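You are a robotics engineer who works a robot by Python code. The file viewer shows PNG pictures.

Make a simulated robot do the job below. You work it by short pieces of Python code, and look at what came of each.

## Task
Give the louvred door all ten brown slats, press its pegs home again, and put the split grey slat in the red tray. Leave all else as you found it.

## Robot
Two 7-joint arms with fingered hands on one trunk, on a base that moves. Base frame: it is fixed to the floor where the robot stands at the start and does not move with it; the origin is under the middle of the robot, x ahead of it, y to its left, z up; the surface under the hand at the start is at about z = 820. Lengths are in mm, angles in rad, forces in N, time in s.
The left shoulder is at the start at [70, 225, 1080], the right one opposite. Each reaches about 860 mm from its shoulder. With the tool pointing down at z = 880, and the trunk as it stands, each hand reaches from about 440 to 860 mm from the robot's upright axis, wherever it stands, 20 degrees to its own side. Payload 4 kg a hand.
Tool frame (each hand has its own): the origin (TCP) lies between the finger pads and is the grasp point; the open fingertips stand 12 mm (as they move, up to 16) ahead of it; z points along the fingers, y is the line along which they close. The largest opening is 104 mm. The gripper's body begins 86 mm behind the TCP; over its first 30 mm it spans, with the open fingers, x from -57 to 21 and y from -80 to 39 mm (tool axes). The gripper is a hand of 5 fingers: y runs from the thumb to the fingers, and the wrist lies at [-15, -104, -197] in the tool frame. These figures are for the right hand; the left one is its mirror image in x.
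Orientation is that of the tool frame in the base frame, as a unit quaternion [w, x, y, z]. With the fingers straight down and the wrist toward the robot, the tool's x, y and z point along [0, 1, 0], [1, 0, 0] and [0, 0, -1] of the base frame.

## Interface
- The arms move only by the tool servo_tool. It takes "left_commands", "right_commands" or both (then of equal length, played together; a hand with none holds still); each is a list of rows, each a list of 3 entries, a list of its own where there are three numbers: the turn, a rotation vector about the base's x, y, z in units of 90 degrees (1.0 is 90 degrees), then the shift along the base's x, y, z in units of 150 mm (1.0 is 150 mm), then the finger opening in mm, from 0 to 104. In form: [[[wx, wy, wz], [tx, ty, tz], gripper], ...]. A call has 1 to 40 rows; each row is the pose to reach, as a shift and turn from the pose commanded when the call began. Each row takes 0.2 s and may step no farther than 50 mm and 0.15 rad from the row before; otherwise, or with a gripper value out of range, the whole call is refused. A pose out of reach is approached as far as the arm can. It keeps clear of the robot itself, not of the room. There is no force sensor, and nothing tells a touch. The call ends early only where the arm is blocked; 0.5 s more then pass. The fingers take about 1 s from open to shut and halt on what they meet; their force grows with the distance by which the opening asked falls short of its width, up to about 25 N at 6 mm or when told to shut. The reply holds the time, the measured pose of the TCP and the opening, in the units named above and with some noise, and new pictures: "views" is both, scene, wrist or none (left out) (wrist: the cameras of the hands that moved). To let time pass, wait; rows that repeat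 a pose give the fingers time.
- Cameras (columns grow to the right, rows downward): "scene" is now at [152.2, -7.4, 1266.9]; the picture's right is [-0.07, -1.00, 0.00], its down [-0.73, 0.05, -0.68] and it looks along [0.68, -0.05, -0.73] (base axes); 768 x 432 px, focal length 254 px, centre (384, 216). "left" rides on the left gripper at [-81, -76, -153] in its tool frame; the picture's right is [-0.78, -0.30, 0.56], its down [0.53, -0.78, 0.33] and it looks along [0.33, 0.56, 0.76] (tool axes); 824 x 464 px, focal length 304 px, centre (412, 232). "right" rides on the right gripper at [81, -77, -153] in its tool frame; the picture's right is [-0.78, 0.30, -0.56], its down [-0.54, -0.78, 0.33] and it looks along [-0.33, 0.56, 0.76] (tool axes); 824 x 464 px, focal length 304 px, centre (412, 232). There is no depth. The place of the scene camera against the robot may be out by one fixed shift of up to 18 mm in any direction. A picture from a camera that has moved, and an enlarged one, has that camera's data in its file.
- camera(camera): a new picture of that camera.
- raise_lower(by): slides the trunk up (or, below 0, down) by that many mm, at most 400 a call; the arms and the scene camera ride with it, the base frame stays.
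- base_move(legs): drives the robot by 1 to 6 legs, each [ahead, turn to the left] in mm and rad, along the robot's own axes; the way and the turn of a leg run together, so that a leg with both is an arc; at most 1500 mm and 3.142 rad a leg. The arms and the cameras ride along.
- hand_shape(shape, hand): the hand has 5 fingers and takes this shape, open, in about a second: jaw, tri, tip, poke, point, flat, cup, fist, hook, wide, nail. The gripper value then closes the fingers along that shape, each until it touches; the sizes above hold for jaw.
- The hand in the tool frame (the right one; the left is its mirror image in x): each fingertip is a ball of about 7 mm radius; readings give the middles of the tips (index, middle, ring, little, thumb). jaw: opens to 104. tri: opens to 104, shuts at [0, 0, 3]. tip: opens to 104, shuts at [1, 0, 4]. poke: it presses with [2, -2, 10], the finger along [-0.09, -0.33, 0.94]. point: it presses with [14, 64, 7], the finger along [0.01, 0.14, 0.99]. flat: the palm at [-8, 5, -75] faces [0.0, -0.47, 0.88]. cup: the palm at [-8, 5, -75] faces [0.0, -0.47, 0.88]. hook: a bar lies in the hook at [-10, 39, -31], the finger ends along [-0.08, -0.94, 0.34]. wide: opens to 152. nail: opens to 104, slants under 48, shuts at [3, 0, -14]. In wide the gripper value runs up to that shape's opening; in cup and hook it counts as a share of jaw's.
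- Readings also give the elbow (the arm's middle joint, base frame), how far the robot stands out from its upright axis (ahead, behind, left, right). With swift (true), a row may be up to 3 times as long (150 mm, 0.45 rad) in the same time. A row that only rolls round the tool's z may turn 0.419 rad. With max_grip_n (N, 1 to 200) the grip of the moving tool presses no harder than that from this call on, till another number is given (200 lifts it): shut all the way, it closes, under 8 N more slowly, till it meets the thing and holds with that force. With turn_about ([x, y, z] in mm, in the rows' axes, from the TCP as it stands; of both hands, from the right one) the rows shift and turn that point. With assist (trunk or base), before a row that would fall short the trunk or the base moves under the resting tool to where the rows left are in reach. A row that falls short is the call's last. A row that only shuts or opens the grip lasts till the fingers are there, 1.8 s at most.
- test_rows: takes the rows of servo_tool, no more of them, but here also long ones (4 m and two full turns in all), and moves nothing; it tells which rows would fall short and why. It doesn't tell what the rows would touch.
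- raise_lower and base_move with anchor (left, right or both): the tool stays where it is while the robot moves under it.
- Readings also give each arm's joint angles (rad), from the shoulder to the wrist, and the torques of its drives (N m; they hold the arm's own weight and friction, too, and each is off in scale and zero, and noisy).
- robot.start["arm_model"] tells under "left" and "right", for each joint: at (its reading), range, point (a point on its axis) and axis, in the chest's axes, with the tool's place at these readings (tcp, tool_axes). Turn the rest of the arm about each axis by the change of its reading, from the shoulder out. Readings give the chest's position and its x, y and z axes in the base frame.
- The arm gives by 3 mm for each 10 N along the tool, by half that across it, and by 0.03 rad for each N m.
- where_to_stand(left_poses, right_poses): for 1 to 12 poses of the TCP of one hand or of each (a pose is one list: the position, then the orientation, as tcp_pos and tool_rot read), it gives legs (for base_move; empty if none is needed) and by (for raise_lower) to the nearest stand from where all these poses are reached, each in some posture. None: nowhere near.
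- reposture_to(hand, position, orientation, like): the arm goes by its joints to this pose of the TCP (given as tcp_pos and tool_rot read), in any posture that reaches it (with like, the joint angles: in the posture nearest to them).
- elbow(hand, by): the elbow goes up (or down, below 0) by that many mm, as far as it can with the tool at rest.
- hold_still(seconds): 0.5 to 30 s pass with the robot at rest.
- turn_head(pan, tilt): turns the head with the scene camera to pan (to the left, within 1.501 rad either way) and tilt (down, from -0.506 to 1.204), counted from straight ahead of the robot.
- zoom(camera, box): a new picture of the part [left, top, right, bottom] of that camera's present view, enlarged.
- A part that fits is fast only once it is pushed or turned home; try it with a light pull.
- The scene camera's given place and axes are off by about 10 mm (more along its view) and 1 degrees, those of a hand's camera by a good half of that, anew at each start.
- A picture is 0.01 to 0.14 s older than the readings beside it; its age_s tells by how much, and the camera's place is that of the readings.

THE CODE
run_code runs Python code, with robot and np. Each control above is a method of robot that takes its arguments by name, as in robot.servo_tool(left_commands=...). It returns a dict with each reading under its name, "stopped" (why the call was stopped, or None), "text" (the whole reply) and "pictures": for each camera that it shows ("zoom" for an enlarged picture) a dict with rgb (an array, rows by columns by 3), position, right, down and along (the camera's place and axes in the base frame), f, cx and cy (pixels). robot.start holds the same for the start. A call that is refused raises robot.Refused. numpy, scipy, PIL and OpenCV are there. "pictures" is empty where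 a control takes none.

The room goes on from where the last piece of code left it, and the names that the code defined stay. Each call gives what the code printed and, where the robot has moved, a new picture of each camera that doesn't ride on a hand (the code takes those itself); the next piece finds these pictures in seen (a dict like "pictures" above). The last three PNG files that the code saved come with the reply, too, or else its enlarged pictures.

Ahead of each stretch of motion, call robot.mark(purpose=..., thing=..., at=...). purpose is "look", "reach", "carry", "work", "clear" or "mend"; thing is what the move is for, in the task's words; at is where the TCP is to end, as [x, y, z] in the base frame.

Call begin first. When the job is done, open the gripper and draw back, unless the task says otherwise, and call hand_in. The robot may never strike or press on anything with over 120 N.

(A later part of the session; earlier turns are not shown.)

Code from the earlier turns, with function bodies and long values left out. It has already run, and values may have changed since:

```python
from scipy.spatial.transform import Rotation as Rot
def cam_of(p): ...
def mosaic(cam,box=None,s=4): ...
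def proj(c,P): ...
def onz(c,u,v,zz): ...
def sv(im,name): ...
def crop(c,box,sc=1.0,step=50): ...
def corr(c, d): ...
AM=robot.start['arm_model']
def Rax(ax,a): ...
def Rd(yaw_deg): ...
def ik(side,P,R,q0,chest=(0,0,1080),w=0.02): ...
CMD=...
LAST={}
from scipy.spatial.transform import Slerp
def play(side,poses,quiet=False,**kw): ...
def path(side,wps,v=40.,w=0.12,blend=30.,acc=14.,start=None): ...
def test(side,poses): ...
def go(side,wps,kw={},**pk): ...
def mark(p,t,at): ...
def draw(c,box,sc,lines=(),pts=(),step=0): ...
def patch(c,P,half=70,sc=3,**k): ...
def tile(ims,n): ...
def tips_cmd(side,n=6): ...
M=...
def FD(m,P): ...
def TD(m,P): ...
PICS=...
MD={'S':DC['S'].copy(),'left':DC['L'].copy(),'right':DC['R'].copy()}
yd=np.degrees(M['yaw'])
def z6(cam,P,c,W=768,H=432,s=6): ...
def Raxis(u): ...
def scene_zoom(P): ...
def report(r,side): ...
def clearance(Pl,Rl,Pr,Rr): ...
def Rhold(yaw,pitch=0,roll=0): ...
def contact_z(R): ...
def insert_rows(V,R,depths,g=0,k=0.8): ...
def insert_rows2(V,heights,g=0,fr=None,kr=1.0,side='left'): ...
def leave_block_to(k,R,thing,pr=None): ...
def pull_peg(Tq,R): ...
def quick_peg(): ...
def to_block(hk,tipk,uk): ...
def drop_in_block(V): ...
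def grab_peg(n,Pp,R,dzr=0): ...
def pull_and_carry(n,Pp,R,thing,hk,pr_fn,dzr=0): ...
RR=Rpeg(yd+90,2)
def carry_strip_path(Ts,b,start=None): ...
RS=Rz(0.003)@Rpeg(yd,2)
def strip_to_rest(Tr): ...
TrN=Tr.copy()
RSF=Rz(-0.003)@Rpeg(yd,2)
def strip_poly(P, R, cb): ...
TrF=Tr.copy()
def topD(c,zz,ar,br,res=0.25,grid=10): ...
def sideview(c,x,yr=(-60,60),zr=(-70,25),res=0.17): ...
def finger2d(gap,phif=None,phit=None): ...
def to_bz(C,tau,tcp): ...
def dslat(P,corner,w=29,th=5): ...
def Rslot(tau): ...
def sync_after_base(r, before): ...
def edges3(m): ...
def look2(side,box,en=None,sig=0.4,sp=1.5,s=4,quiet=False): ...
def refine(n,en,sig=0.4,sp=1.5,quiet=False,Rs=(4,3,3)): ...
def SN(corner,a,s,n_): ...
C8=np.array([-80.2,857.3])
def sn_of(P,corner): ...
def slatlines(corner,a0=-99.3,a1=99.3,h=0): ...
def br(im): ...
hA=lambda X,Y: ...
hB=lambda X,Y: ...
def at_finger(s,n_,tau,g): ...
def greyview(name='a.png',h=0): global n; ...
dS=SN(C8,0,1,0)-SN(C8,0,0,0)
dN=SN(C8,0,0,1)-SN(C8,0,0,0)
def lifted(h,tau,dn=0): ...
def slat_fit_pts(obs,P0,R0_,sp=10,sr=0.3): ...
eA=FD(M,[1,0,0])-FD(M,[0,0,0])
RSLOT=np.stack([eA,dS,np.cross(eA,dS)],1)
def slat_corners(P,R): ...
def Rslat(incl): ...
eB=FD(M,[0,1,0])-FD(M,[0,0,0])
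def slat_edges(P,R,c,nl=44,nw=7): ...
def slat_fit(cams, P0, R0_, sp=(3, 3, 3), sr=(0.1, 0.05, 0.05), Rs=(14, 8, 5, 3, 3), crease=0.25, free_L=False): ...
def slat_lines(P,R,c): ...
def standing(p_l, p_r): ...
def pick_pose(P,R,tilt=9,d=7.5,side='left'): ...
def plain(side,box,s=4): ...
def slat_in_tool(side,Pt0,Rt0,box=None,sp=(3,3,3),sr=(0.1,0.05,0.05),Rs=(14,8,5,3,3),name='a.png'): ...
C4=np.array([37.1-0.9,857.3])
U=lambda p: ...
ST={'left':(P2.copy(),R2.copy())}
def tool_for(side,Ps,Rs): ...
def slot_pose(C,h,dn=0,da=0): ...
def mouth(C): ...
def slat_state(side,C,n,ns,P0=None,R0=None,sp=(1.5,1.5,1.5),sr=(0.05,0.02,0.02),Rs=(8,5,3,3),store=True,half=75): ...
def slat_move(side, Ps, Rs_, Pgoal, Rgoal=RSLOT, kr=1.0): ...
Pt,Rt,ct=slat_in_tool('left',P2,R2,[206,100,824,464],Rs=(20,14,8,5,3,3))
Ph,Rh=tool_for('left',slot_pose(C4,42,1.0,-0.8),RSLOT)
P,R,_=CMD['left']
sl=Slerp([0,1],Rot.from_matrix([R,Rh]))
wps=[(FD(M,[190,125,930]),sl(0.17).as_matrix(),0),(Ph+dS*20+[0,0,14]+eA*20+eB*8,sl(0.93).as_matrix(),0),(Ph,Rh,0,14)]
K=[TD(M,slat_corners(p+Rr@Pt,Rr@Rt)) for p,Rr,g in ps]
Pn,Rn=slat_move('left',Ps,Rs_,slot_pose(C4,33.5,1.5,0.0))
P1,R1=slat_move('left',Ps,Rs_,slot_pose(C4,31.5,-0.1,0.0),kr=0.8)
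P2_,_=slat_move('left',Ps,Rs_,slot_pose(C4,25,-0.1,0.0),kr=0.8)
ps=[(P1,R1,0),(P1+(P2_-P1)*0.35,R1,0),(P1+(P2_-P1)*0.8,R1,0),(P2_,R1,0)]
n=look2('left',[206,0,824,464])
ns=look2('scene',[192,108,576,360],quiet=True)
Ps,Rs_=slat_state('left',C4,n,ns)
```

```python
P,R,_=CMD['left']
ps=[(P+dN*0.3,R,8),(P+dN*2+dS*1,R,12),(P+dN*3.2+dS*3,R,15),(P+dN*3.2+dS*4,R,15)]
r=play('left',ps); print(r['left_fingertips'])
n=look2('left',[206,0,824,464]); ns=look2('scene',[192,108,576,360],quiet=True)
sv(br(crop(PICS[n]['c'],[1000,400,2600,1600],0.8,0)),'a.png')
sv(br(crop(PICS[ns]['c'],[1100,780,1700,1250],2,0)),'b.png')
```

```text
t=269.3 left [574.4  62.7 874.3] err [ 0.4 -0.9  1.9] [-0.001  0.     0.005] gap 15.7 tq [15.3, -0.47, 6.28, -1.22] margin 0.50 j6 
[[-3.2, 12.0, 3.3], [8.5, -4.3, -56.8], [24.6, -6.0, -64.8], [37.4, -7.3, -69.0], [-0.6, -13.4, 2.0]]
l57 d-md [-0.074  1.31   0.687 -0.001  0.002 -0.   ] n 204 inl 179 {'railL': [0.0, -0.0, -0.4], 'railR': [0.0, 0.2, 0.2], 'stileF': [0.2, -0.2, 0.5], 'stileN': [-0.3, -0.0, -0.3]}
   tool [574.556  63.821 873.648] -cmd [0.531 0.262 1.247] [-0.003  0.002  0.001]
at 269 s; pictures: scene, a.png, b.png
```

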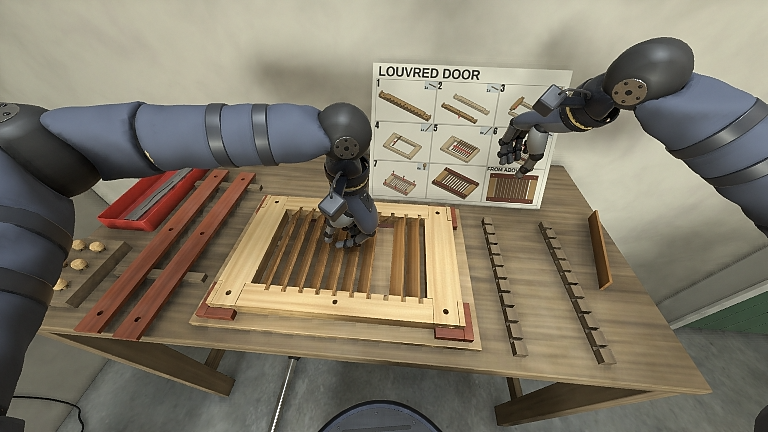

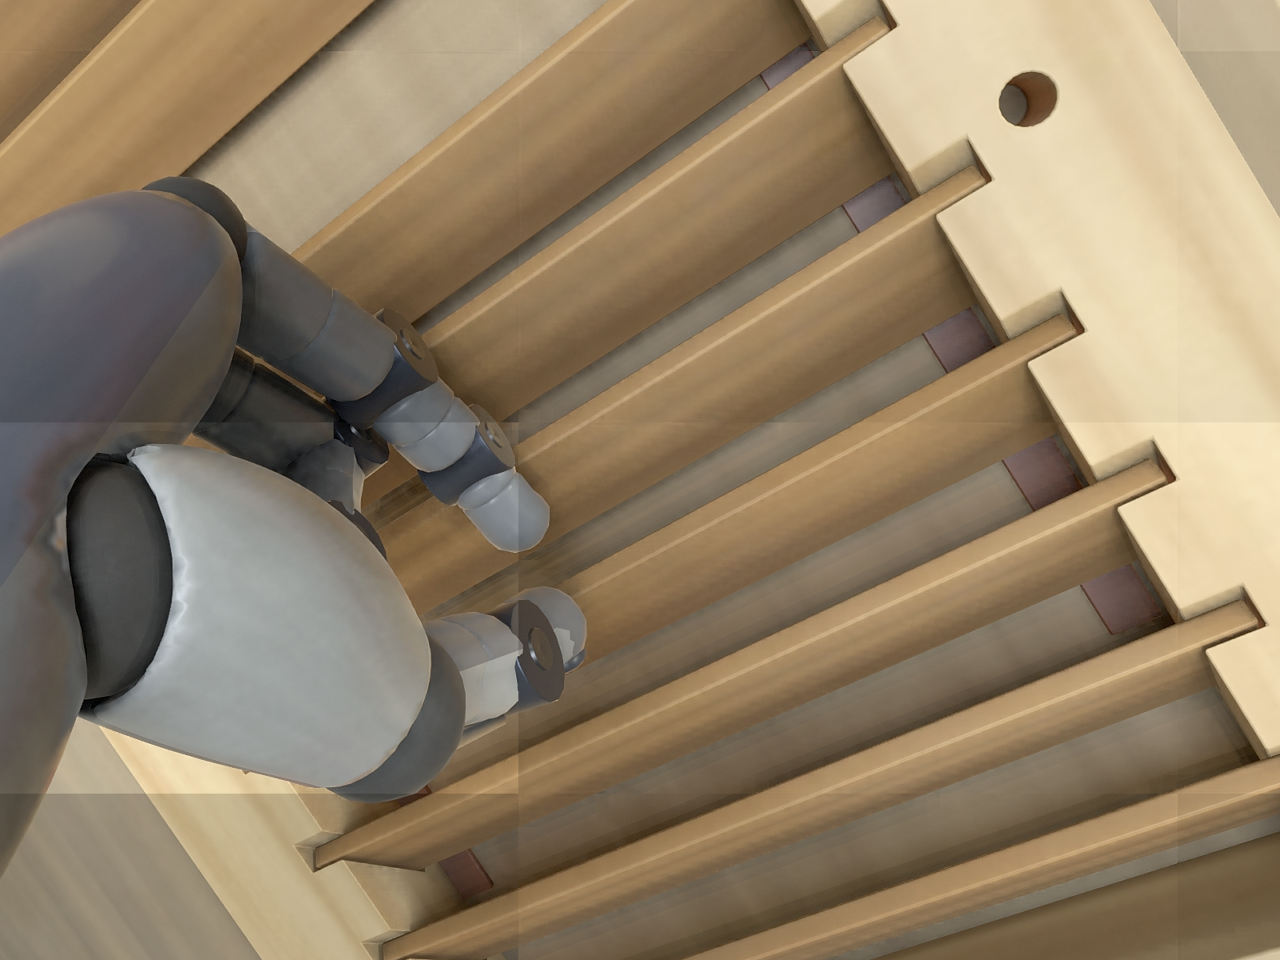

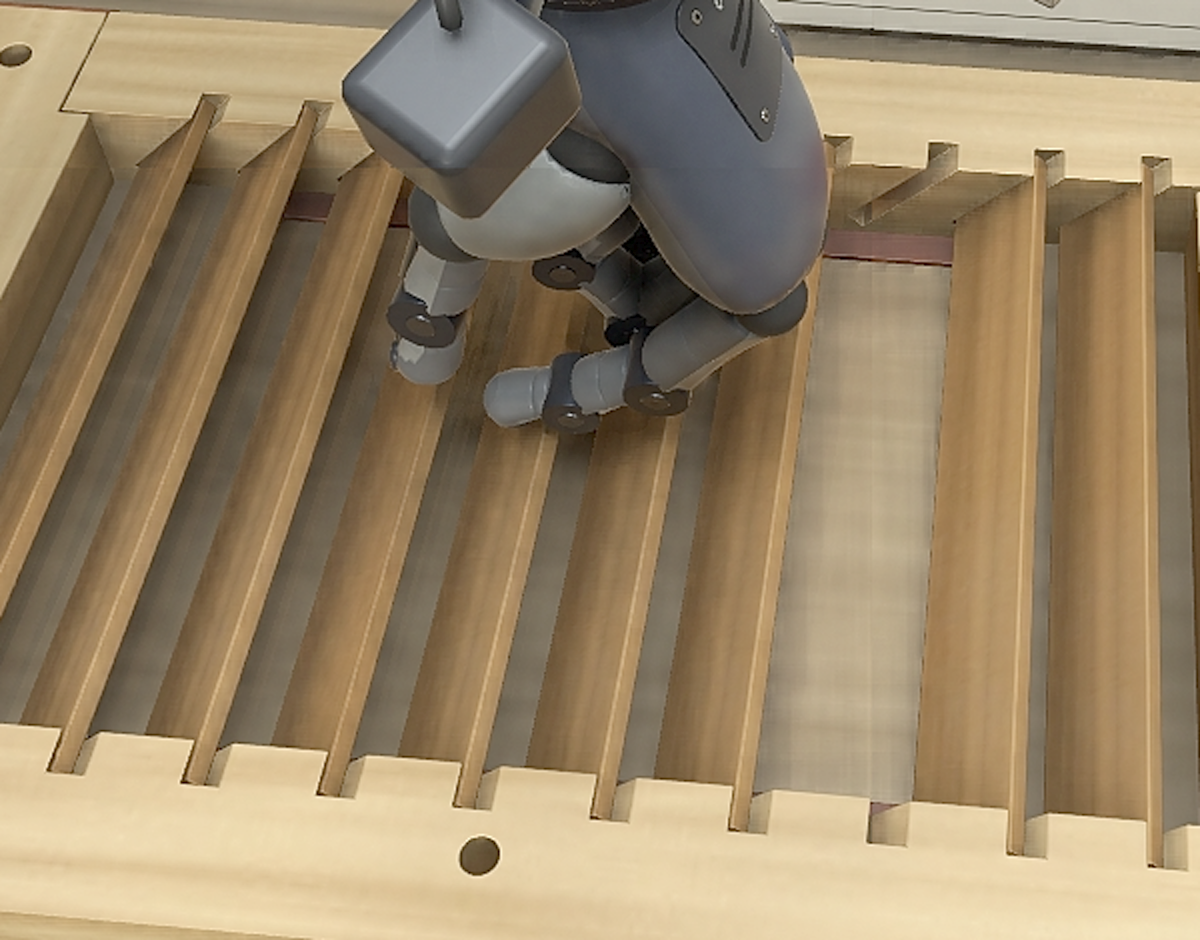

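```python
cs=mosaic('scene',[576,108,768,324],4); cs=corr(cs,PICS[ns]['d'])
sv(br(crop(cs,[2250,760,2560,1240],2.2,50)),'a.png')
cr=mosaic('right',None,2); sv(br(cr['rgb']),'b.png')
print(LAST['chest position'],LAST['right_joint angles'],LAST['right_tcp_pos'],CMD['right'][0])
```

```text
[131.8, -0.2, 1071.8] [1.297, 1.122, -0.939, 1.943, -1.881, 1.412, -2.609] [671.4, -290.2, 964.6] [ 671.682 -289.879  965.   ]
at 269 s; pictures: a.png, b.png
```

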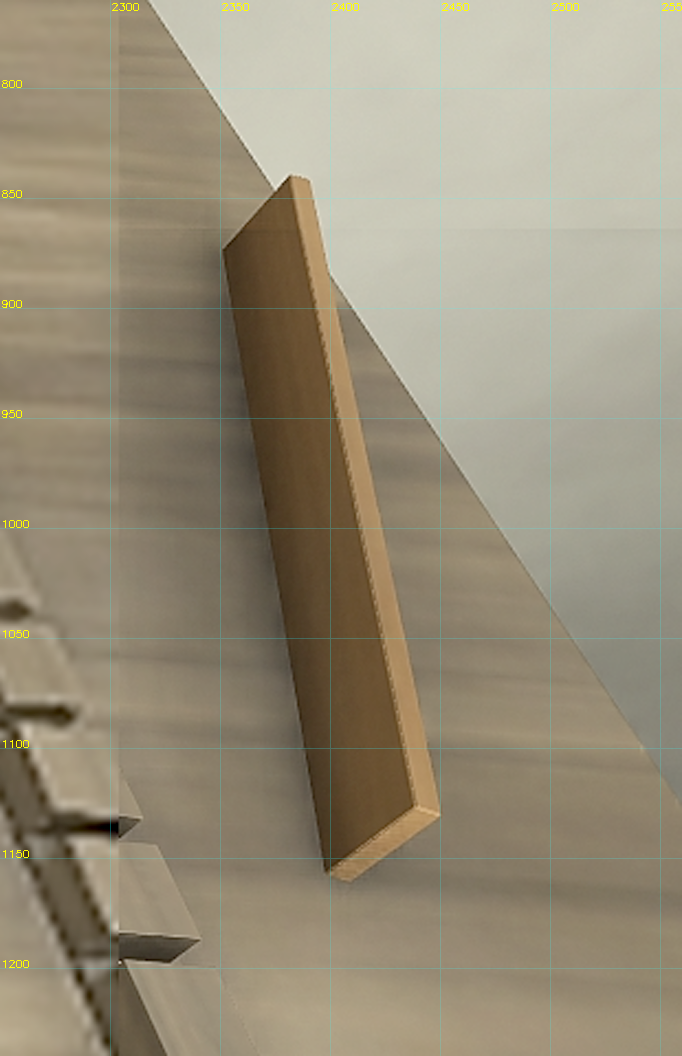

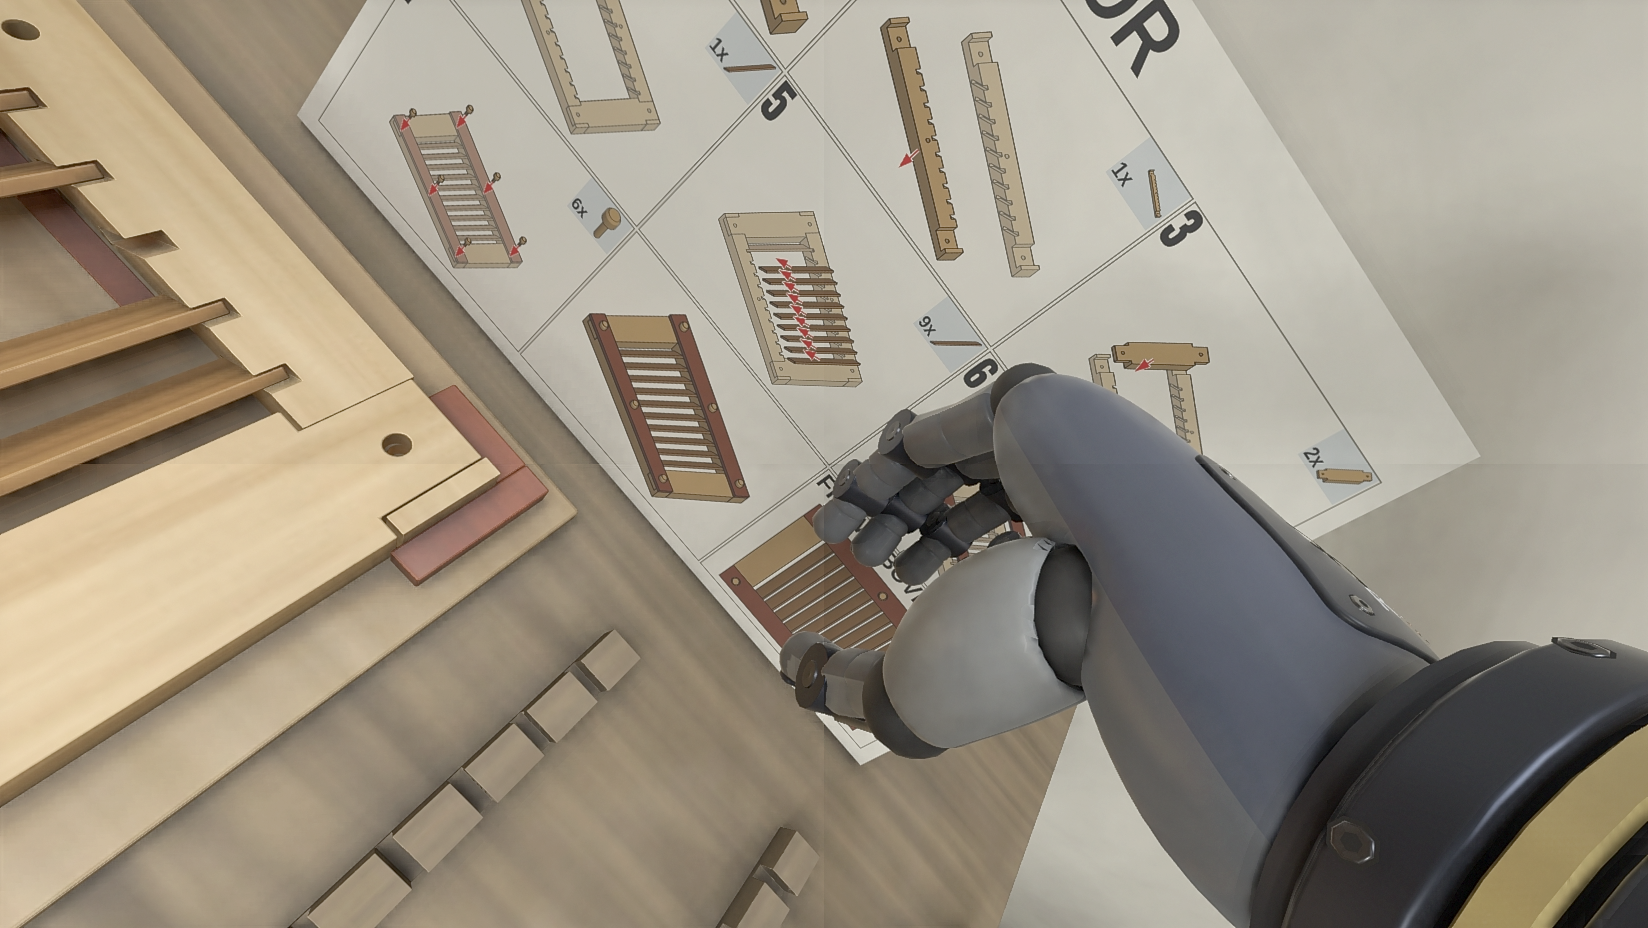

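```python
U=lambda p:np.array(p)/2.2+[2250,760]
pf=onz(cs,*U((290,176)),847.4); pn=onz(cs,*U((414,805)),847.4); print(pf,pn,np.linalg.norm(pf-pn),onz(cs,*U((223,248)),818.4),onz(cs,*U((326,873)),818.4))
PC,RC=standing(pf,pn); print(PC,RC.T)
PC,RC,q,ms,sd=slat_fit([cs],PC,RC,sp=(3,0.3,3),sr=(0.01,0.03,0.003),Rs=(8,5,3,3)); print(PC,RC.T,q,sd,TD(M,PC))
sv(br(draw(cs,[2250,760,2560,1240],2.2,lines=slat_lines(PC,RC,cs))),'a.png')
Tc,Rc=pick_pose(PC,RC,side='right'); print(Tc,np.degrees(np.arctan2(RC[1,2],RC[0,2])))
ST['right']=(np.array([0.8,0.8,10.0]),Rax([1,0,0],0)@np.array([[1,0,0],[0,0.118,-0.993],[0,0.993,0.118]]).T)
P8,R8=tool_for('right',slot_pose(C8,30),RSLOT)
q0=np.array(LAST['right_joint angles']); print(np.array(AM['right']['range']).T)
for ch in((131,0,1072),(131,0,1150),(0,0,1072),(0,0,1150),(60,0,1072)):
    q=q0.copy(); P,R,_=CMD['right']; sl=Slerp([0,1],Rot.from_matrix([R,Rc]))
    for t in np.linspace(0,1,8): q,e,mg=ik('right',P+(Tc-P)*t,sl(t).as_matrix(),q,ch)
    s='%s C: e %.1f q %s m %.2f j%d'%(ch,e,np.round(q,2),mg.min(),mg.argmin()+1)
    sl=Slerp([0,1],Rot.from_matrix([Rc,R8]))
    for t in np.linspace(0,1,8): q,e,mg=ik('right',Tc+(P8-Tc)*t,sl(t).as_matrix(),q,ch)
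    print(s,'| slot8: e %.1f q %s m %.2f j%d'%(e,np.round(q,2),mg.min(),mg.argmin()+1))
```

```text
[ 653.4   -524.472  847.4  ] [ 476.22  -435.905  847.4  ] 198.0828087756858 [ 654.208 -524.83   818.4  ] [ 475.675 -435.781  818.4  ]
[ 563.692 -482.424  832.9  ] [[ 0.894 -0.447  0.   ]
 [ 0.     0.     1.   ]
 [-0.447 -0.894  0.   ]]
[ 563.54  -482.062  832.952] [[ 0.895 -0.445  0.001]
 [-0.006 -0.01   1.   ]
 [-0.445 -0.895 -0.011]] [(108, 106)] [0.363 0.292 0.216 0.005 0.001 0.002] [  69.121 -519.552  832.952]
[ 562.955 -481.891  843.108] -116.4514122317016
[[-1.152 -0.401 -2.566  0.035 -2.862 -2.007 -3.002]
 [ 2.967  2.566  2.566  2.513  2.862  2.007  3.002]]
(131, 0, 1072) C: e 0.0 q [ 1.95  1.09 -2.22  1.79 -1.84  1.95 -0.49] m 0.05 j6 | slot8: e 0.0 q [ 1.82  0.6  -1.77  2.08 -1.42  1.4   0.02] m 0.43 j4
(131, 0, 1150) C: e 0.0 q [ 1.67  1.07 -2.11  1.72 -1.93  1.85 -0.43] m 0.16 j6 | slot8: e 0.0 q [ 1.6   0.6  -1.79  2.07 -1.65  1.36  0.05] m 0.45 j4
(0, 0, 1072) C: e 0.0 q [ 1.78  0.73 -2.15  1.16 -1.79  1.84 -0.76] m 0.17 j6 | slot8: e 0.0 q [ 1.77  0.46 -1.78  1.56 -1.39  1.43 -0.36] m 0.57 j6
(0, 0, 1150) C: e 0.0 q [ 1.58  0.71 -2.06  1.08 -1.87  1.75 -0.72] m 0.26 j6 | slot8: e 0.0 q [ 1.58  0.46 -1.76  1.55 -1.55  1.37 -0.34] m 0.64 j6
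(60, 0, 1072) C: e 0.0 q [ 1.88  0.9  -2.2   1.48 -1.79  1.87 -0.61] m 0.13 j6 | slot8: e 0.0 q [ 1.79  0.54 -1.78  1.82 -1.4   1.41 -0.18] m 0.59 j6
at 269 s; pictures: a.png
```

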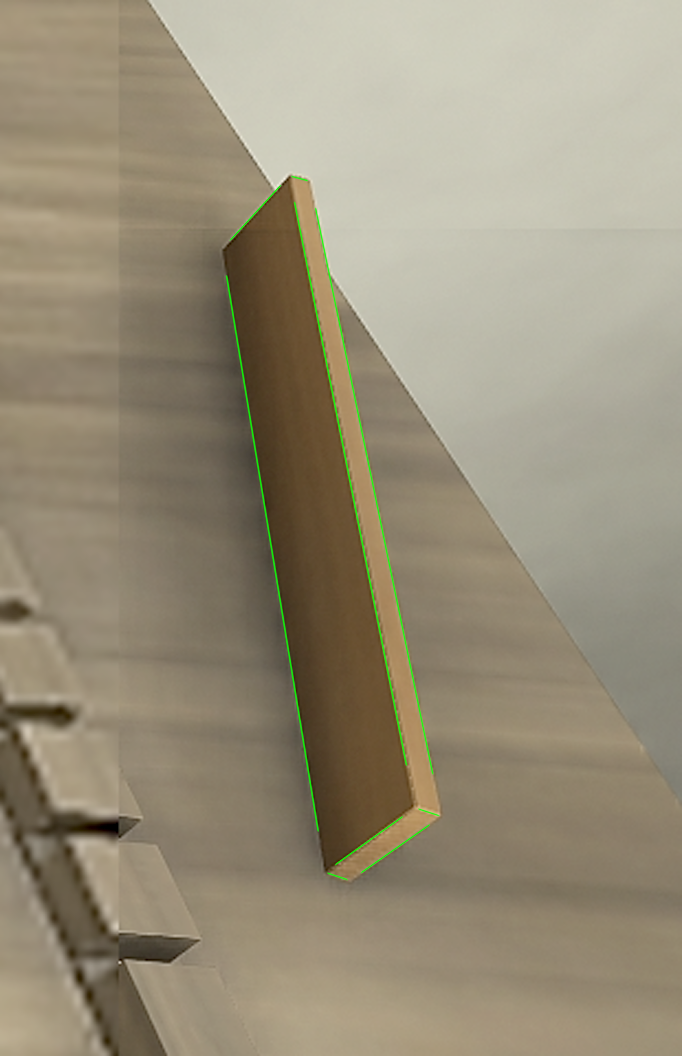

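```python
print(TrF,TrN,RR.T,RS.T,RSF.T)
P,R,_=CMD['left']
Hf=TrF+[131,0,85]
wps=[(P+[2,6,32],Slerp([0,1],Rot.from_matrix([R,Rd(yd-10)]))(0.08).as_matrix(),16),(np.array([670,200,945.]),Rd(yd-5),25),(Hf,RR,30)]
ps=path('left',wps,v=42,w=0.14,blend=35,acc=10); print(len(ps),test('left',ps))
print([round(p[2]) for p,_,_ in ps])
```

```text
[638.023 350.33  836.7  ] [638.459 424.01  836.3  ] [[-0.99   0.142  0.   ]
 [ 0.142  0.989  0.035]
 [ 0.005  0.035 -0.999]] [[ 0.139  0.99   0.   ]
 [ 0.99  -0.139  0.035]
 [ 0.035 -0.005 -0.999]] [[ 0.145  0.989  0.   ]
 [ 0.989 -0.145  0.035]
 [ 0.035 -0.005 -0.999]]
27 every row is in reach
left fingertips at the last pose, as now bent (base frame): [[774.0, 362.0, 921.0], [759.0, 345.0, 979.0], [743.0, 345.0, 987.0], [731.0, 346.0, 992.0], [768.0, 337.0, 921.0]]
[879, 895, 906, 909, 913, 917, 921, 925, 929, 933, 937, 941, 944, 943, 941, 939, 937, 936, 934, 932, 930, 928, 926, 924, 923, 922, 922]
at 269 s; pictures: scene
```

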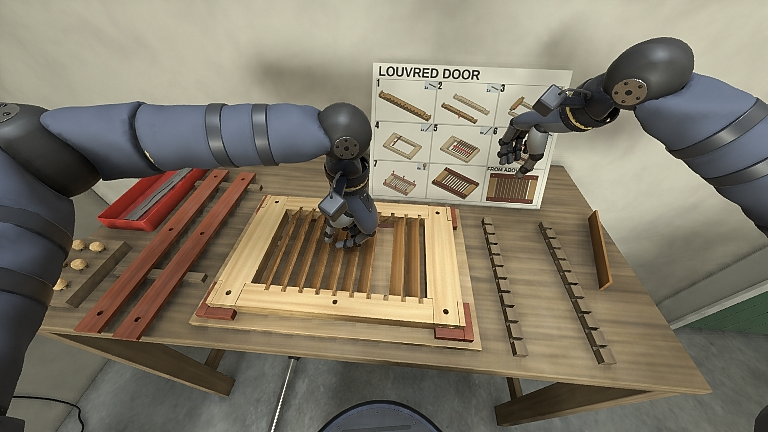

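```python
mark('clear','brown slat',Hf)
r=play('left',ps)
t0={s:tips_cmd(s) for s in('left','right')}
mark('reach','third brown slat',CMD['right'][0]-[131,0,0])
r=robot.base_move(legs=[[-131,0]]); LAST.update(r); print(r['text'])
t1={s:tips_cmd(s) for s in('left','right')}
for s in t0: print(s,(t1[s]-t0[s]).T)
```

```text
t=275.1 left [768.5 349.2 921.4] err [-0.5 -1.1 -0.3] [-0.002  0.005 -0.001] gap 27.6 tq [17.08, -1.1, 5.52, -0.94] margin 0.11 j6 
time: 276.8
left_tcp_pos: [635.8, 349.5, 924.4]
left_tool_rot: [0.0, 0.073, 0.997, 0.016]
left_finger_gap: 27.6
left_shape: tip
left_fingertips: [[-0.8, 22.0, 4.7], [7.9, -2.8, -46.8], [24.6, -7.0, -55.1], [37.3, -7.8, -61.9], [0.3, -22.6, 3.5]]
left_joint angles: [1.695, 0.644, -1.642, 1.271, 1.037, -1.894, 1.932]
left_joint torques: [17.21, -0.87, 5.57, -0.51, -0.66, -0.27, 0.09]
left_elbow: [344.2, 406.9, 1105.9]
right_tcp_pos: [539.0, -291.3, 964.4]
right_tool_rot: [0.002, 0.628, 0.778, 0.002]
right_finger_gap: 28.6
right_shape: jaw
right_fingertips: [[6.0, 21.9, 3.8], [-11.5, 21.9, 3.6], [-26.8, 21.6, 0.0], [-43.2, 23.6, -11.5], [-0.4, -23.0, 3.5]]
right_joint angles: [1.297, 1.122, -0.939, 1.943, -1.881, 1.412, -2.609]
right_joint torques: [11.22, 2.69, 5.47, 0.07, -0.44, -1.03, 0.02]
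right_elbow: [225.0, -516.6, 1039.0]
trunk travel left (down, up): [-567.0, 373.0]
robot x, y, heading: [2.0, -1.2, 0.0]
stands out: [666.0, 270.0, 477.0, 592.0]
chest position: [-0.8, 0.3, 1072.1]
chest axes: [[1.0, -0.0016, 0.0011], [0.0016, 1.0, 0.0], [-0.0011, 0.0, 1.0]]
head pan, tilt: [-0.072, 0.82]
left [[-130.667 -131.    -130.833 -130.833 -131.   ]
 [  -1.      -0.5     -0.5     -0.5     -0.833]
 [   0.167    0.333    0.167    0.167    0.5  ]]
right [[-131.833 -132.    -131.833 -132.    -131.833]
 [  -1.      -0.833   -0.833   -1.      -0.833]
 [   0.167    0.167    0.167    0.167    0.167]]
at 277 s; pictures: scene
```

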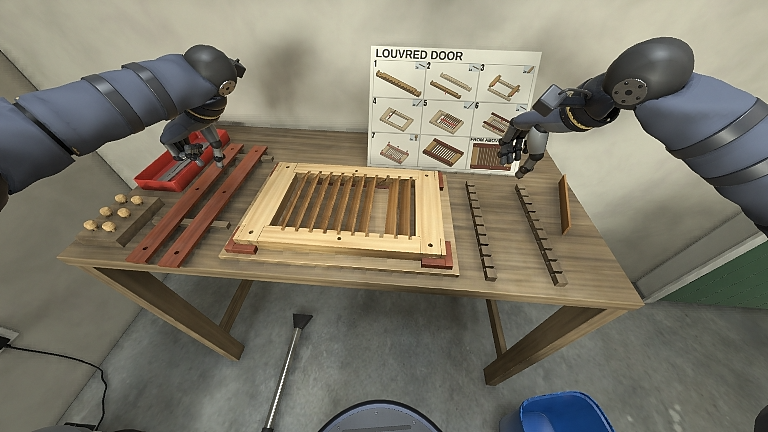

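```python
for s in t0: CMD[s][0]=CMD[s][0]+(t1[s]-t0[s]).mean(0)
ns=look2('scene',[192,108,576,360])
mark('reach','third brown slat',Tc)
r=robot.hand_shape(shape='tip',hand='right'); LAST.update(r); CMD['right'][2]=104; report(r,'right')
P,R,_=CMD['right']; sl=Slerp([0,1],Rot.from_matrix([R,Rc]))
wpsC=[(Tc+[-3,25,85],sl(0.88).as_matrix(),28),(Tc+[0,0,22],Rc,22,16)]
ps=path('right',wpsC,v=40,w=0.14,blend=35,acc=10); print(len(ps),test('right',ps))
```

```text
s59 d-md [-0.444 -0.824  1.873 -0.001 -0.    -0.001] n 416 inl 413 {'railL': [0.0, 0.1, -0.1], 'railR': [-0.1, 0.0, 0.1], 'stileF': [0.3, -0.1, 0.2], 'stileN': [-0.4, -0.1, -0.2]}
t=277.6 right [ 540.1 -290.1  964.7] err [ 0.3  0.7 -0.5] [ 0.001 -0.006  0.003] gap 94.8 tq [11.15, 2.92, 5.59, 0.23] margin 0.39 j7 
22 every row is in reach
right fingertips at the last pose, as now bent (base frame): [[538.0, -532.0, 871.0], [560.0, -468.0, 909.0], [548.0, -456.0, 917.0], [539.0, -450.0, 922.0], [589.0, -430.0, 854.0]]
at 278 s; pictures: scene, 1232_zoom.png, 1233_zoom.png, 1234_zoom.png
```

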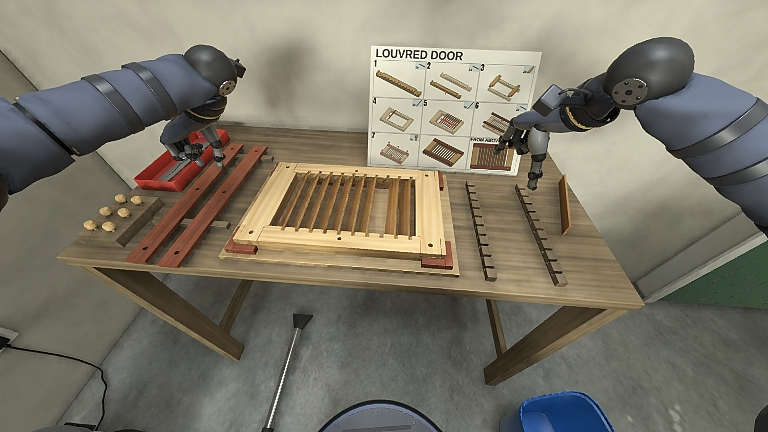

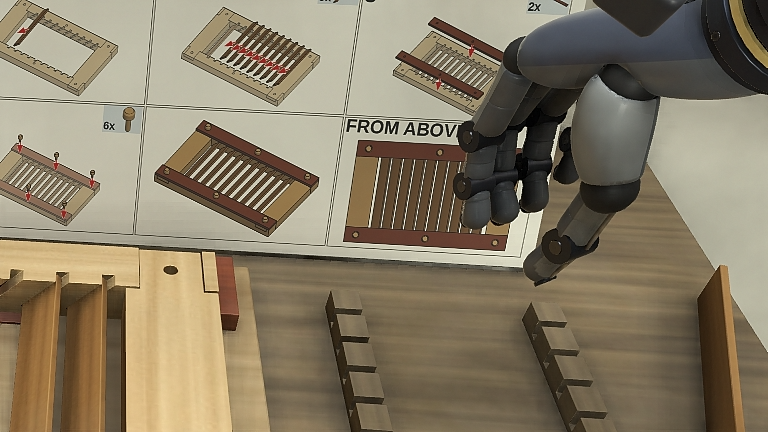

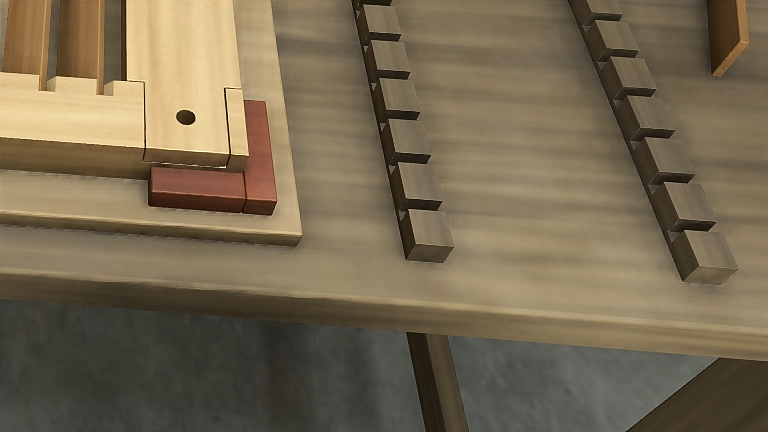

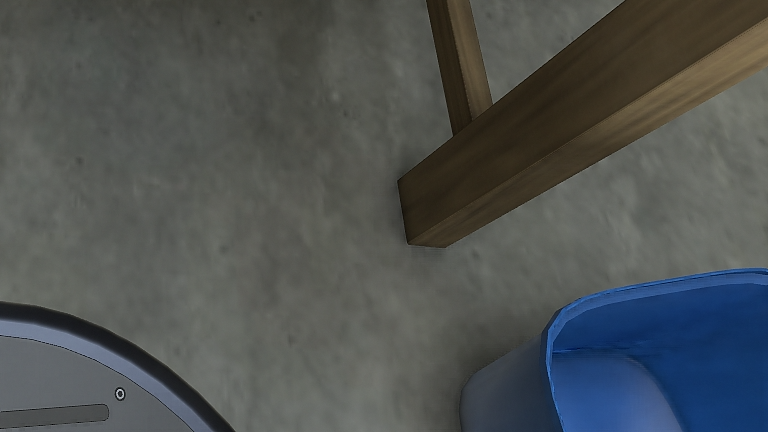

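```python
r=play('right',ps)
Pt,Rt,ct=slat_in_tool('right',Rc.T@(PC-Tc-[0,0,22]),Rc.T@RC,[0,100,618,464],Rs=(20,14,8,5,3,3))
cz=scene_zoom(PC); sv(br(cz['rgb']),'b.png'); print(Rc.T@(PC-Tc-[0,0,22]),r['right_fingertips'],r['right_elbow'])
```

```text
t=284.6 right [ 563.5 -481.1  864.9] err [ 0.5  0.8 -0.2] [-0.     0.005  0.004] gap 23.4 tq [15.27, -1.86, 3.98, -1.0] margin 0.08 j6 
slat in tool [-0.012 -4.244 30.566] axes
 [[ 1.     0.008  0.018]
 [ 0.018  0.009 -1.   ]
 [-0.008  1.     0.009]] [(71, 47)] sd [0.312 1.286 0.74  0.007 0.008 0.016]
[ 0.6   -5.137 31.743] [[-0.1, 18.4, 4.3], [-8.7, -4.0, -47.3], [-24.8, -6.9, -55.6], [-37.5, -8.5, -61.3], [-0.2, -18.7, 2.9]] [318.4, -441.8, 1112.0]
at 285 s; pictures: scene, a.png, b.png
```

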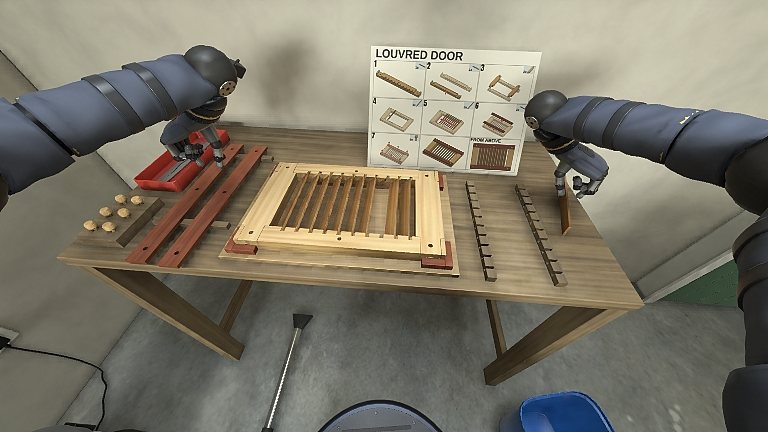

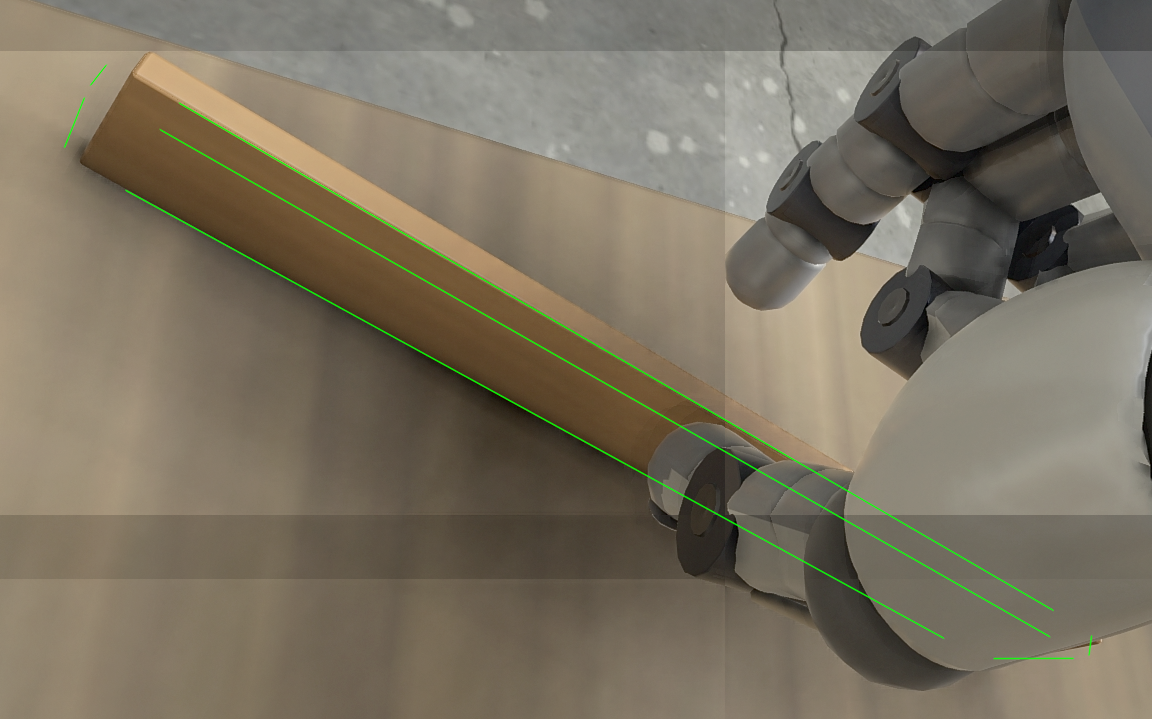

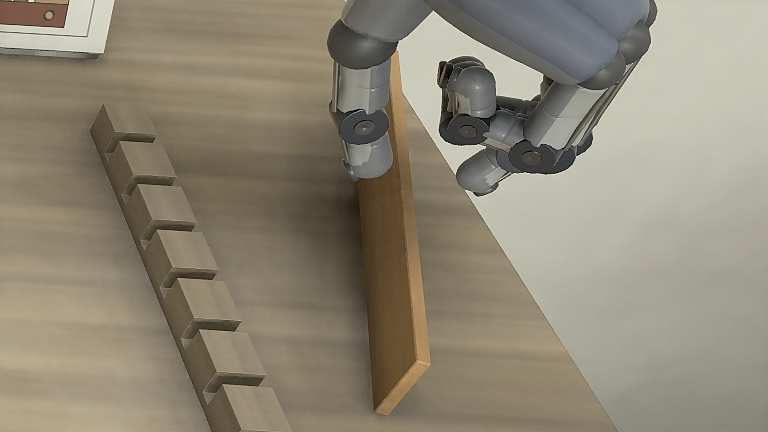

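```python
def lastcrop(ct,P,R):
    uv=proj(ct,slat_corners(P,R)); b=[max(uv[:,0].min()-60,0),max(uv[:,1].min()-60,0),min(uv[:,0].max()+60,3296),min(uv[:,1].max()+60,1856)]
    sc=min(1,1400/(b[2]-b[0])); o=np.array([int(b[0]),int(b[1])]); return b,sc,(lambda p:np.array(p)/sc+o)
b,sc,U=lastcrop(ct,Pt,Rt)
obs=[(ct,(1,1,1),U((150,51)),2),(ct,(1,1,-1),U((133,72)),2),(ct,(1,-1,-1),U((80,162)),2),(ct,(-1,1,-1),U((1102,643)),3)]
P0_=Rc.T@(PC-Tc-[0,0,22]); R0_=Rc.T@RC
P1,R1,res=slat_fit_pts(obs,P0_,R0_,sp=3,sr=0.02); print(P1,R1.T,res)
P3,R3,q,ms,sd=slat_fit([ct],P1,R1,sp=(1,1,1),sr=(0.02,0.02,0.01),Rs=(4,3,3)); print(P3,R3.T,q,sd)
sv(br(draw(ct,b,sc,lines=slat_lines(P3,R3,ct))),'a.png')
```

```text
[-3.339 -2.296 30.082] [[ 1.     0.007  0.001]
 [ 0.     0.165 -0.986]
 [-0.007  0.986  0.165]] [ 0.4 -1.1 -0.6  0.7  0.1  0.4 -0.2  0. ]
[-3.039 -2.672 29.601] [[ 1.     0.007  0.003]
 [ 0.002  0.168 -0.986]
 [-0.007  0.986  0.168]] [(83, 72)] [0.055 0.418 0.234 0.004 0.003 0.004]
at 285 s; pictures: a.png
```

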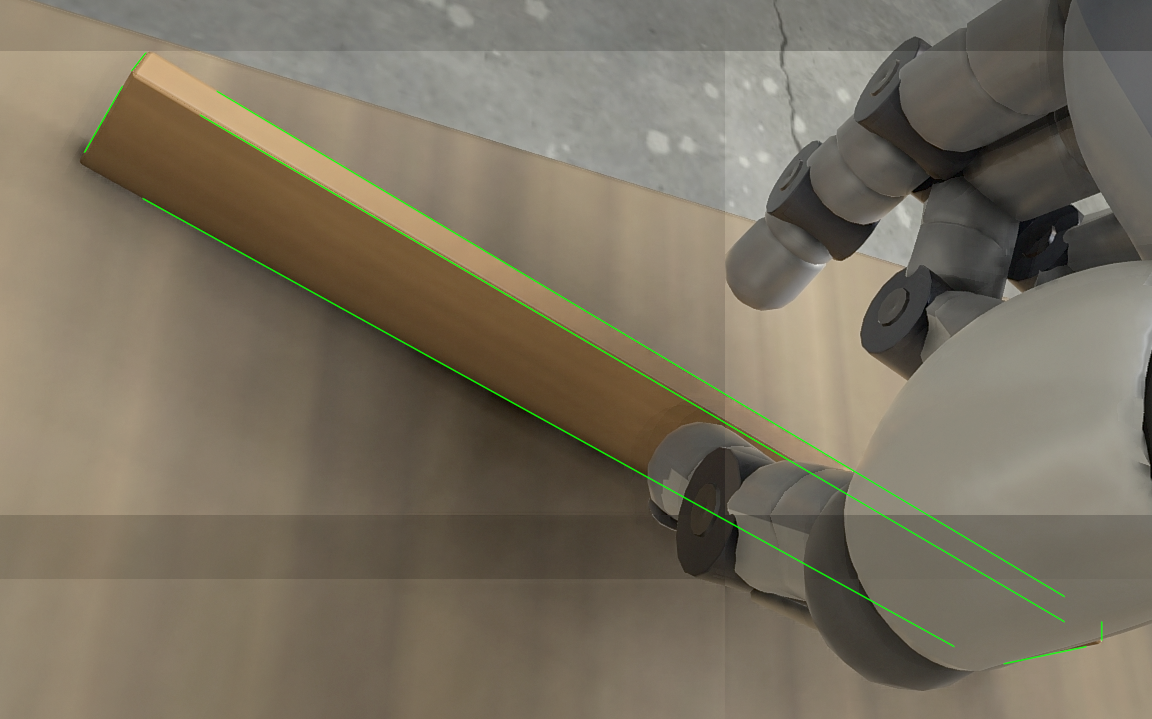

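```python
ft=np.array(r['right_fingertips']); 
def circ(c,P,rad):
    d=P-c['position']; d/=np.linalg.norm(d); u=np.cross(d,[0.3,0.5,0.8]); u/=np.linalg.norm(u); v=np.cross(d,u); t=np.linspace(0,2*np.pi,40)[:,None]
    return P+rad*(np.cos(t)*u+np.sin(t)*v)
a=br(patch(ct,np.array([0,0,3.]),200,1.5,lines=[circ(ct,ft[0],7),circ(ct,ft[4],7)]))
Pc_,Rc_,_=CMD['right']; W=ft@Rc_.T+Pc_
czz=corr(cam_of(robot.camera(camera='scene')['pictures']['scene']),PICS[ns]['d']); czz=z6('scene',PC,czz)
b_=br(patch(czz,PC+[0,0,15],200,1.5,lines=[circ(czz,W[0],7),circ(czz,W[4],7)]+slat_lines(PC,RC,czz)))
sv(tile([a,b_],2),'a.png'); print(MD)
```

```text
{'S': array([ 1.606,  4.773, -9.495, -0.003,  0.   , -0.017]), 'left': array([ 1.671,  5.033,  4.444, -0.011, -0.003,  0.007]), 'right': array([-1.134, -5.978, -2.472, -0.009, -0.001, -0.002])}
at 285 s; pictures: a.png
```

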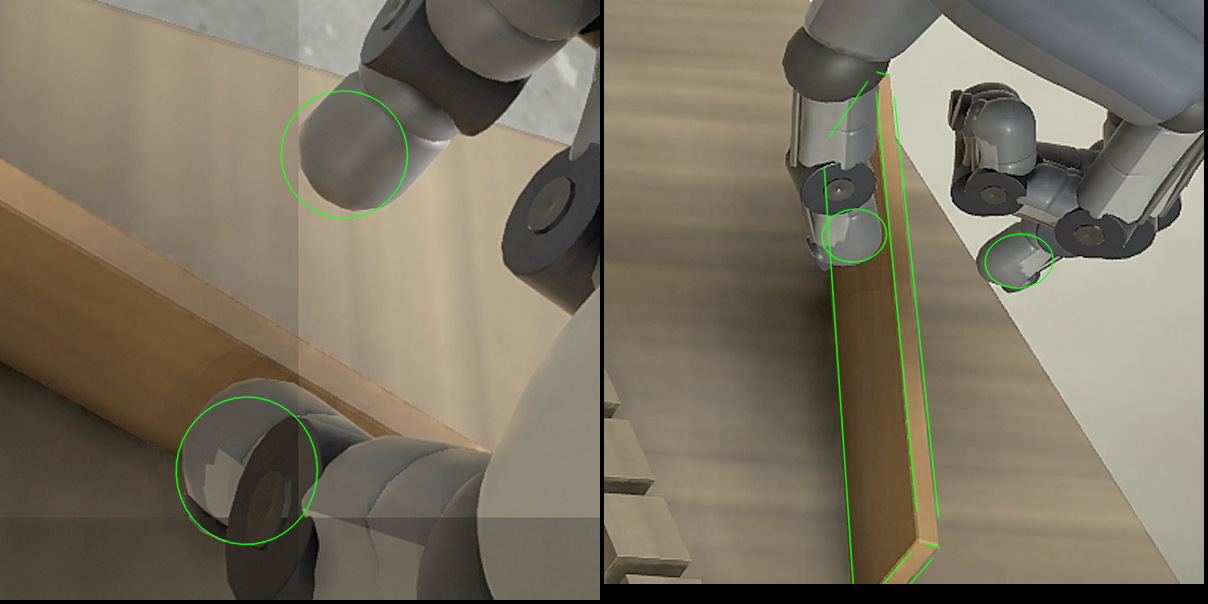

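```python
P,R,_=CMD['right']; Tg=P+R@(np.array([-1.3,-3.7,30.4])-np.array([0.3,-0.3,10.2])); print(Tg-P)
mark('reach','third brown slat',Tg)
ps=path('right',[(Tg+[0,0,8],R,20),(Tg,R,16)],v=12,w=0.1,blend=5,acc=6)+[(Tg,R,8),(Tg,R,0),(Tg,R,0),(Tg,R,0)]
t=test('right',ps); print(t[:60])
if t.startswith('every'):
    r=play('right',ps,max_grip_n=12); print(r['right_fingertips'])
    mark('carry','third brown slat',SN(C8,0,30,-2.5))
    ps=path('right',[(Tg+[0,0,14],R,0),(Tg+[0,14,48],Rax(eA,0.1)@R,0)],v=22,w=0.1,blend=8,acc=7)
    r=play('right',ps)
    Pt,Rt,ct=slat_in_tool('right',np.array([-1.,1,9.5]),ST['right'][1],[0,100,618,464],Rs=(14,8,5,3,3))
    cz=scene_zoom(CMD['right'][0]); sv(br(cz['rgb']),'b.png')
```

```text
[ -1.344   0.89  -20.483]
every row is in reach
right fingertips at the last pose, as 
t=287.3 right [ 560.9 -482.   843.7] err [-0.7 -1.  -0.9] [-0.     0.005  0.006] gap 6.4 tq [15.14, -1.73, 3.92, -0.86] margin 0.11 j6 
[[1.1, 7.0, 2.8], [-8.3, -3.1, -58.1], [-24.6, -6.4, -64.1], [-35.9, -6.0, -70.0], [-0.1, -6.6, 1.8]]
t=288.9 right [ 562.5 -467.1  892.5] err [ 0.9 -0.1 -0.1] [-0.003  0.     0.007] gap 6.4 tq [15.38, -3.01, 4.35, -1.15] margin 0.08 j6 
slat in tool [-0.873  0.719  9.243] axes
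 [[ 1.     0.018  0.001]
 [-0.002  0.15  -0.989]
 [-0.018  0.989  0.15 ]] [(29, 12)] sd [0.251 2.415 1.505 0.016 0.007 0.011]
at 289 s; pictures: scene, a.png, b.png
```

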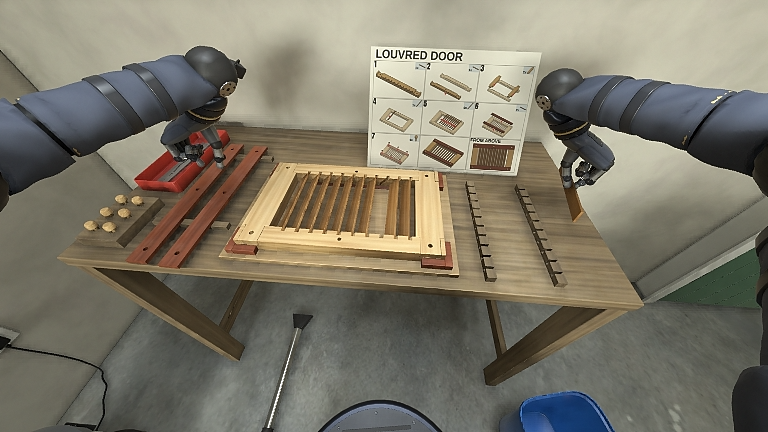

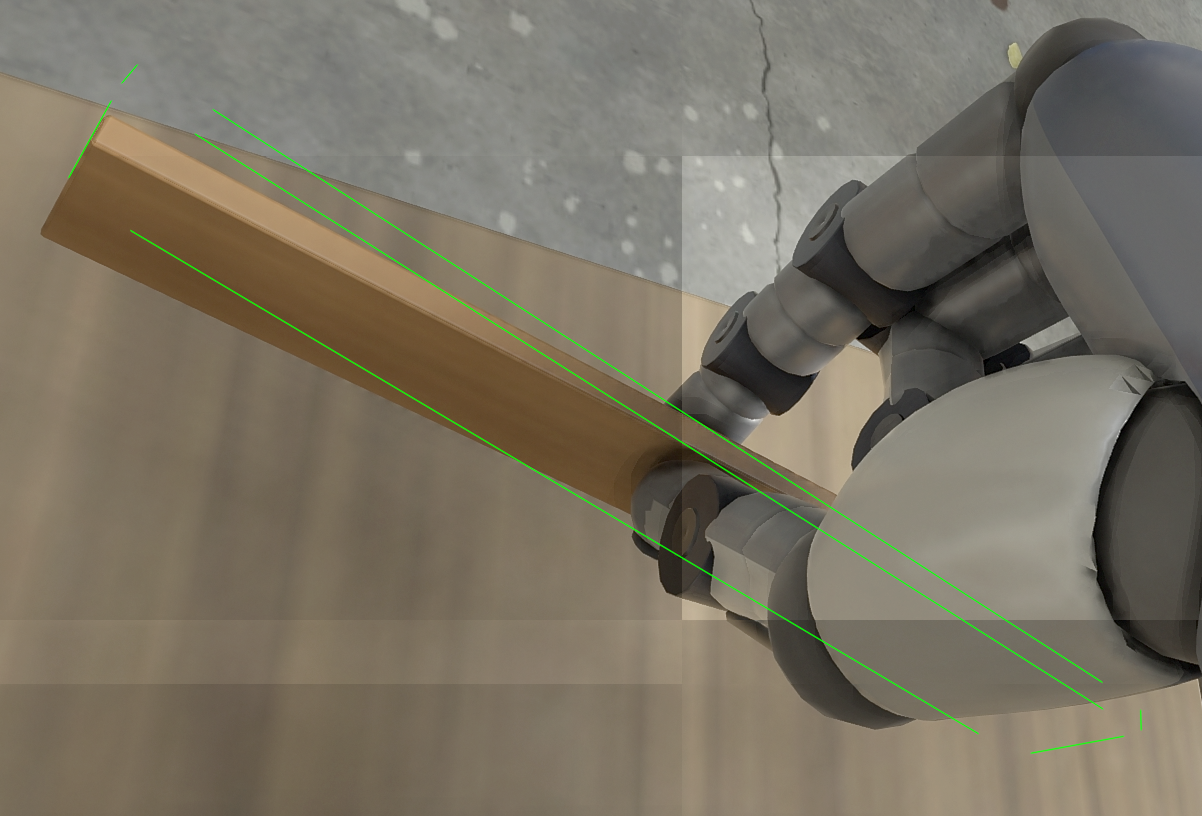

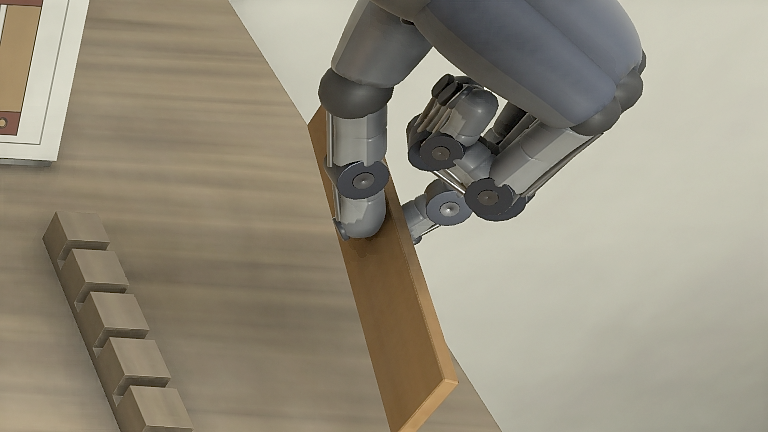

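```python
b,sc,U=lastcrop(ct,Pt,Rt)
obs=[(ct,(1,1,1),U((108,113)),2),(ct,(1,1,-1),U((92,144)),2),(ct,(1,-1,-1),U((40,234)),2)]
Pc_,Rc_,_=CMD['right']
czz=corr(cam_of(robot.camera(camera='scene')['pictures']['scene']),PICS[ns]['d']); czz=z6('scene',Pc_+[-30,15,-20],czz)
def totool(c,P,R):
    o=dict(c); o['position']=R.T@(c['position']-P)
    for k in('right','down','along'): o[k]=R.T@c[k]
    return o
cst=totool(czz,Pc_,Rc_); cs0=totool(corr(cz,np.r_[PICS[ns]['d']-MD['S']]),Pc_,Rc_)
obs+=[(cs0,(-1,1,1),np.array((458,381.)),2),(cs0,(-1,1,-1),np.array((444,378.)),2)]
P1,R1,res=slat_fit_pts(obs,np.array([-1.,1,9.5]),Rax([0,0,1],-0.07)@ST['right'][1],sp=1.5,sr=0.05); print(P1,R1.T,res)
P3,R3,q,ms,sd=slat_fit([ct,cst],P1,R1,sp=(1,1,1),sr=(0.03,0.02,0.02),Rs=(5,3,3)); print(P3,R3.T,q,sd)
sv(br(draw(ct,b,sc,lines=slat_lines(P3,R3,ct))),'a.png'); sv(br(draw(cst,[0,0,768,432],1.5,lines=slat_lines(P3,R3,cst))),'b.png')
```

```text
[-2.029 -0.115  8.101] [[ 0.998 -0.057 -0.001]
 [ 0.004  0.087 -0.996]
 [ 0.057  0.995  0.087]] [ 0.6 -0.1 -1.4 -0.6  0.7  0.6  0.7  0.7 -0.6  0.1]
[-1.601  0.186  8.52 ] [[ 0.998 -0.056 -0.008]
 [-0.003  0.088 -0.996]
 [ 0.057  0.995  0.087]] [(49, 15), (60, 21)] [0.048 0.404 0.228 0.006 0.002 0.004]
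at 289 s; pictures: a.png, b.png
```

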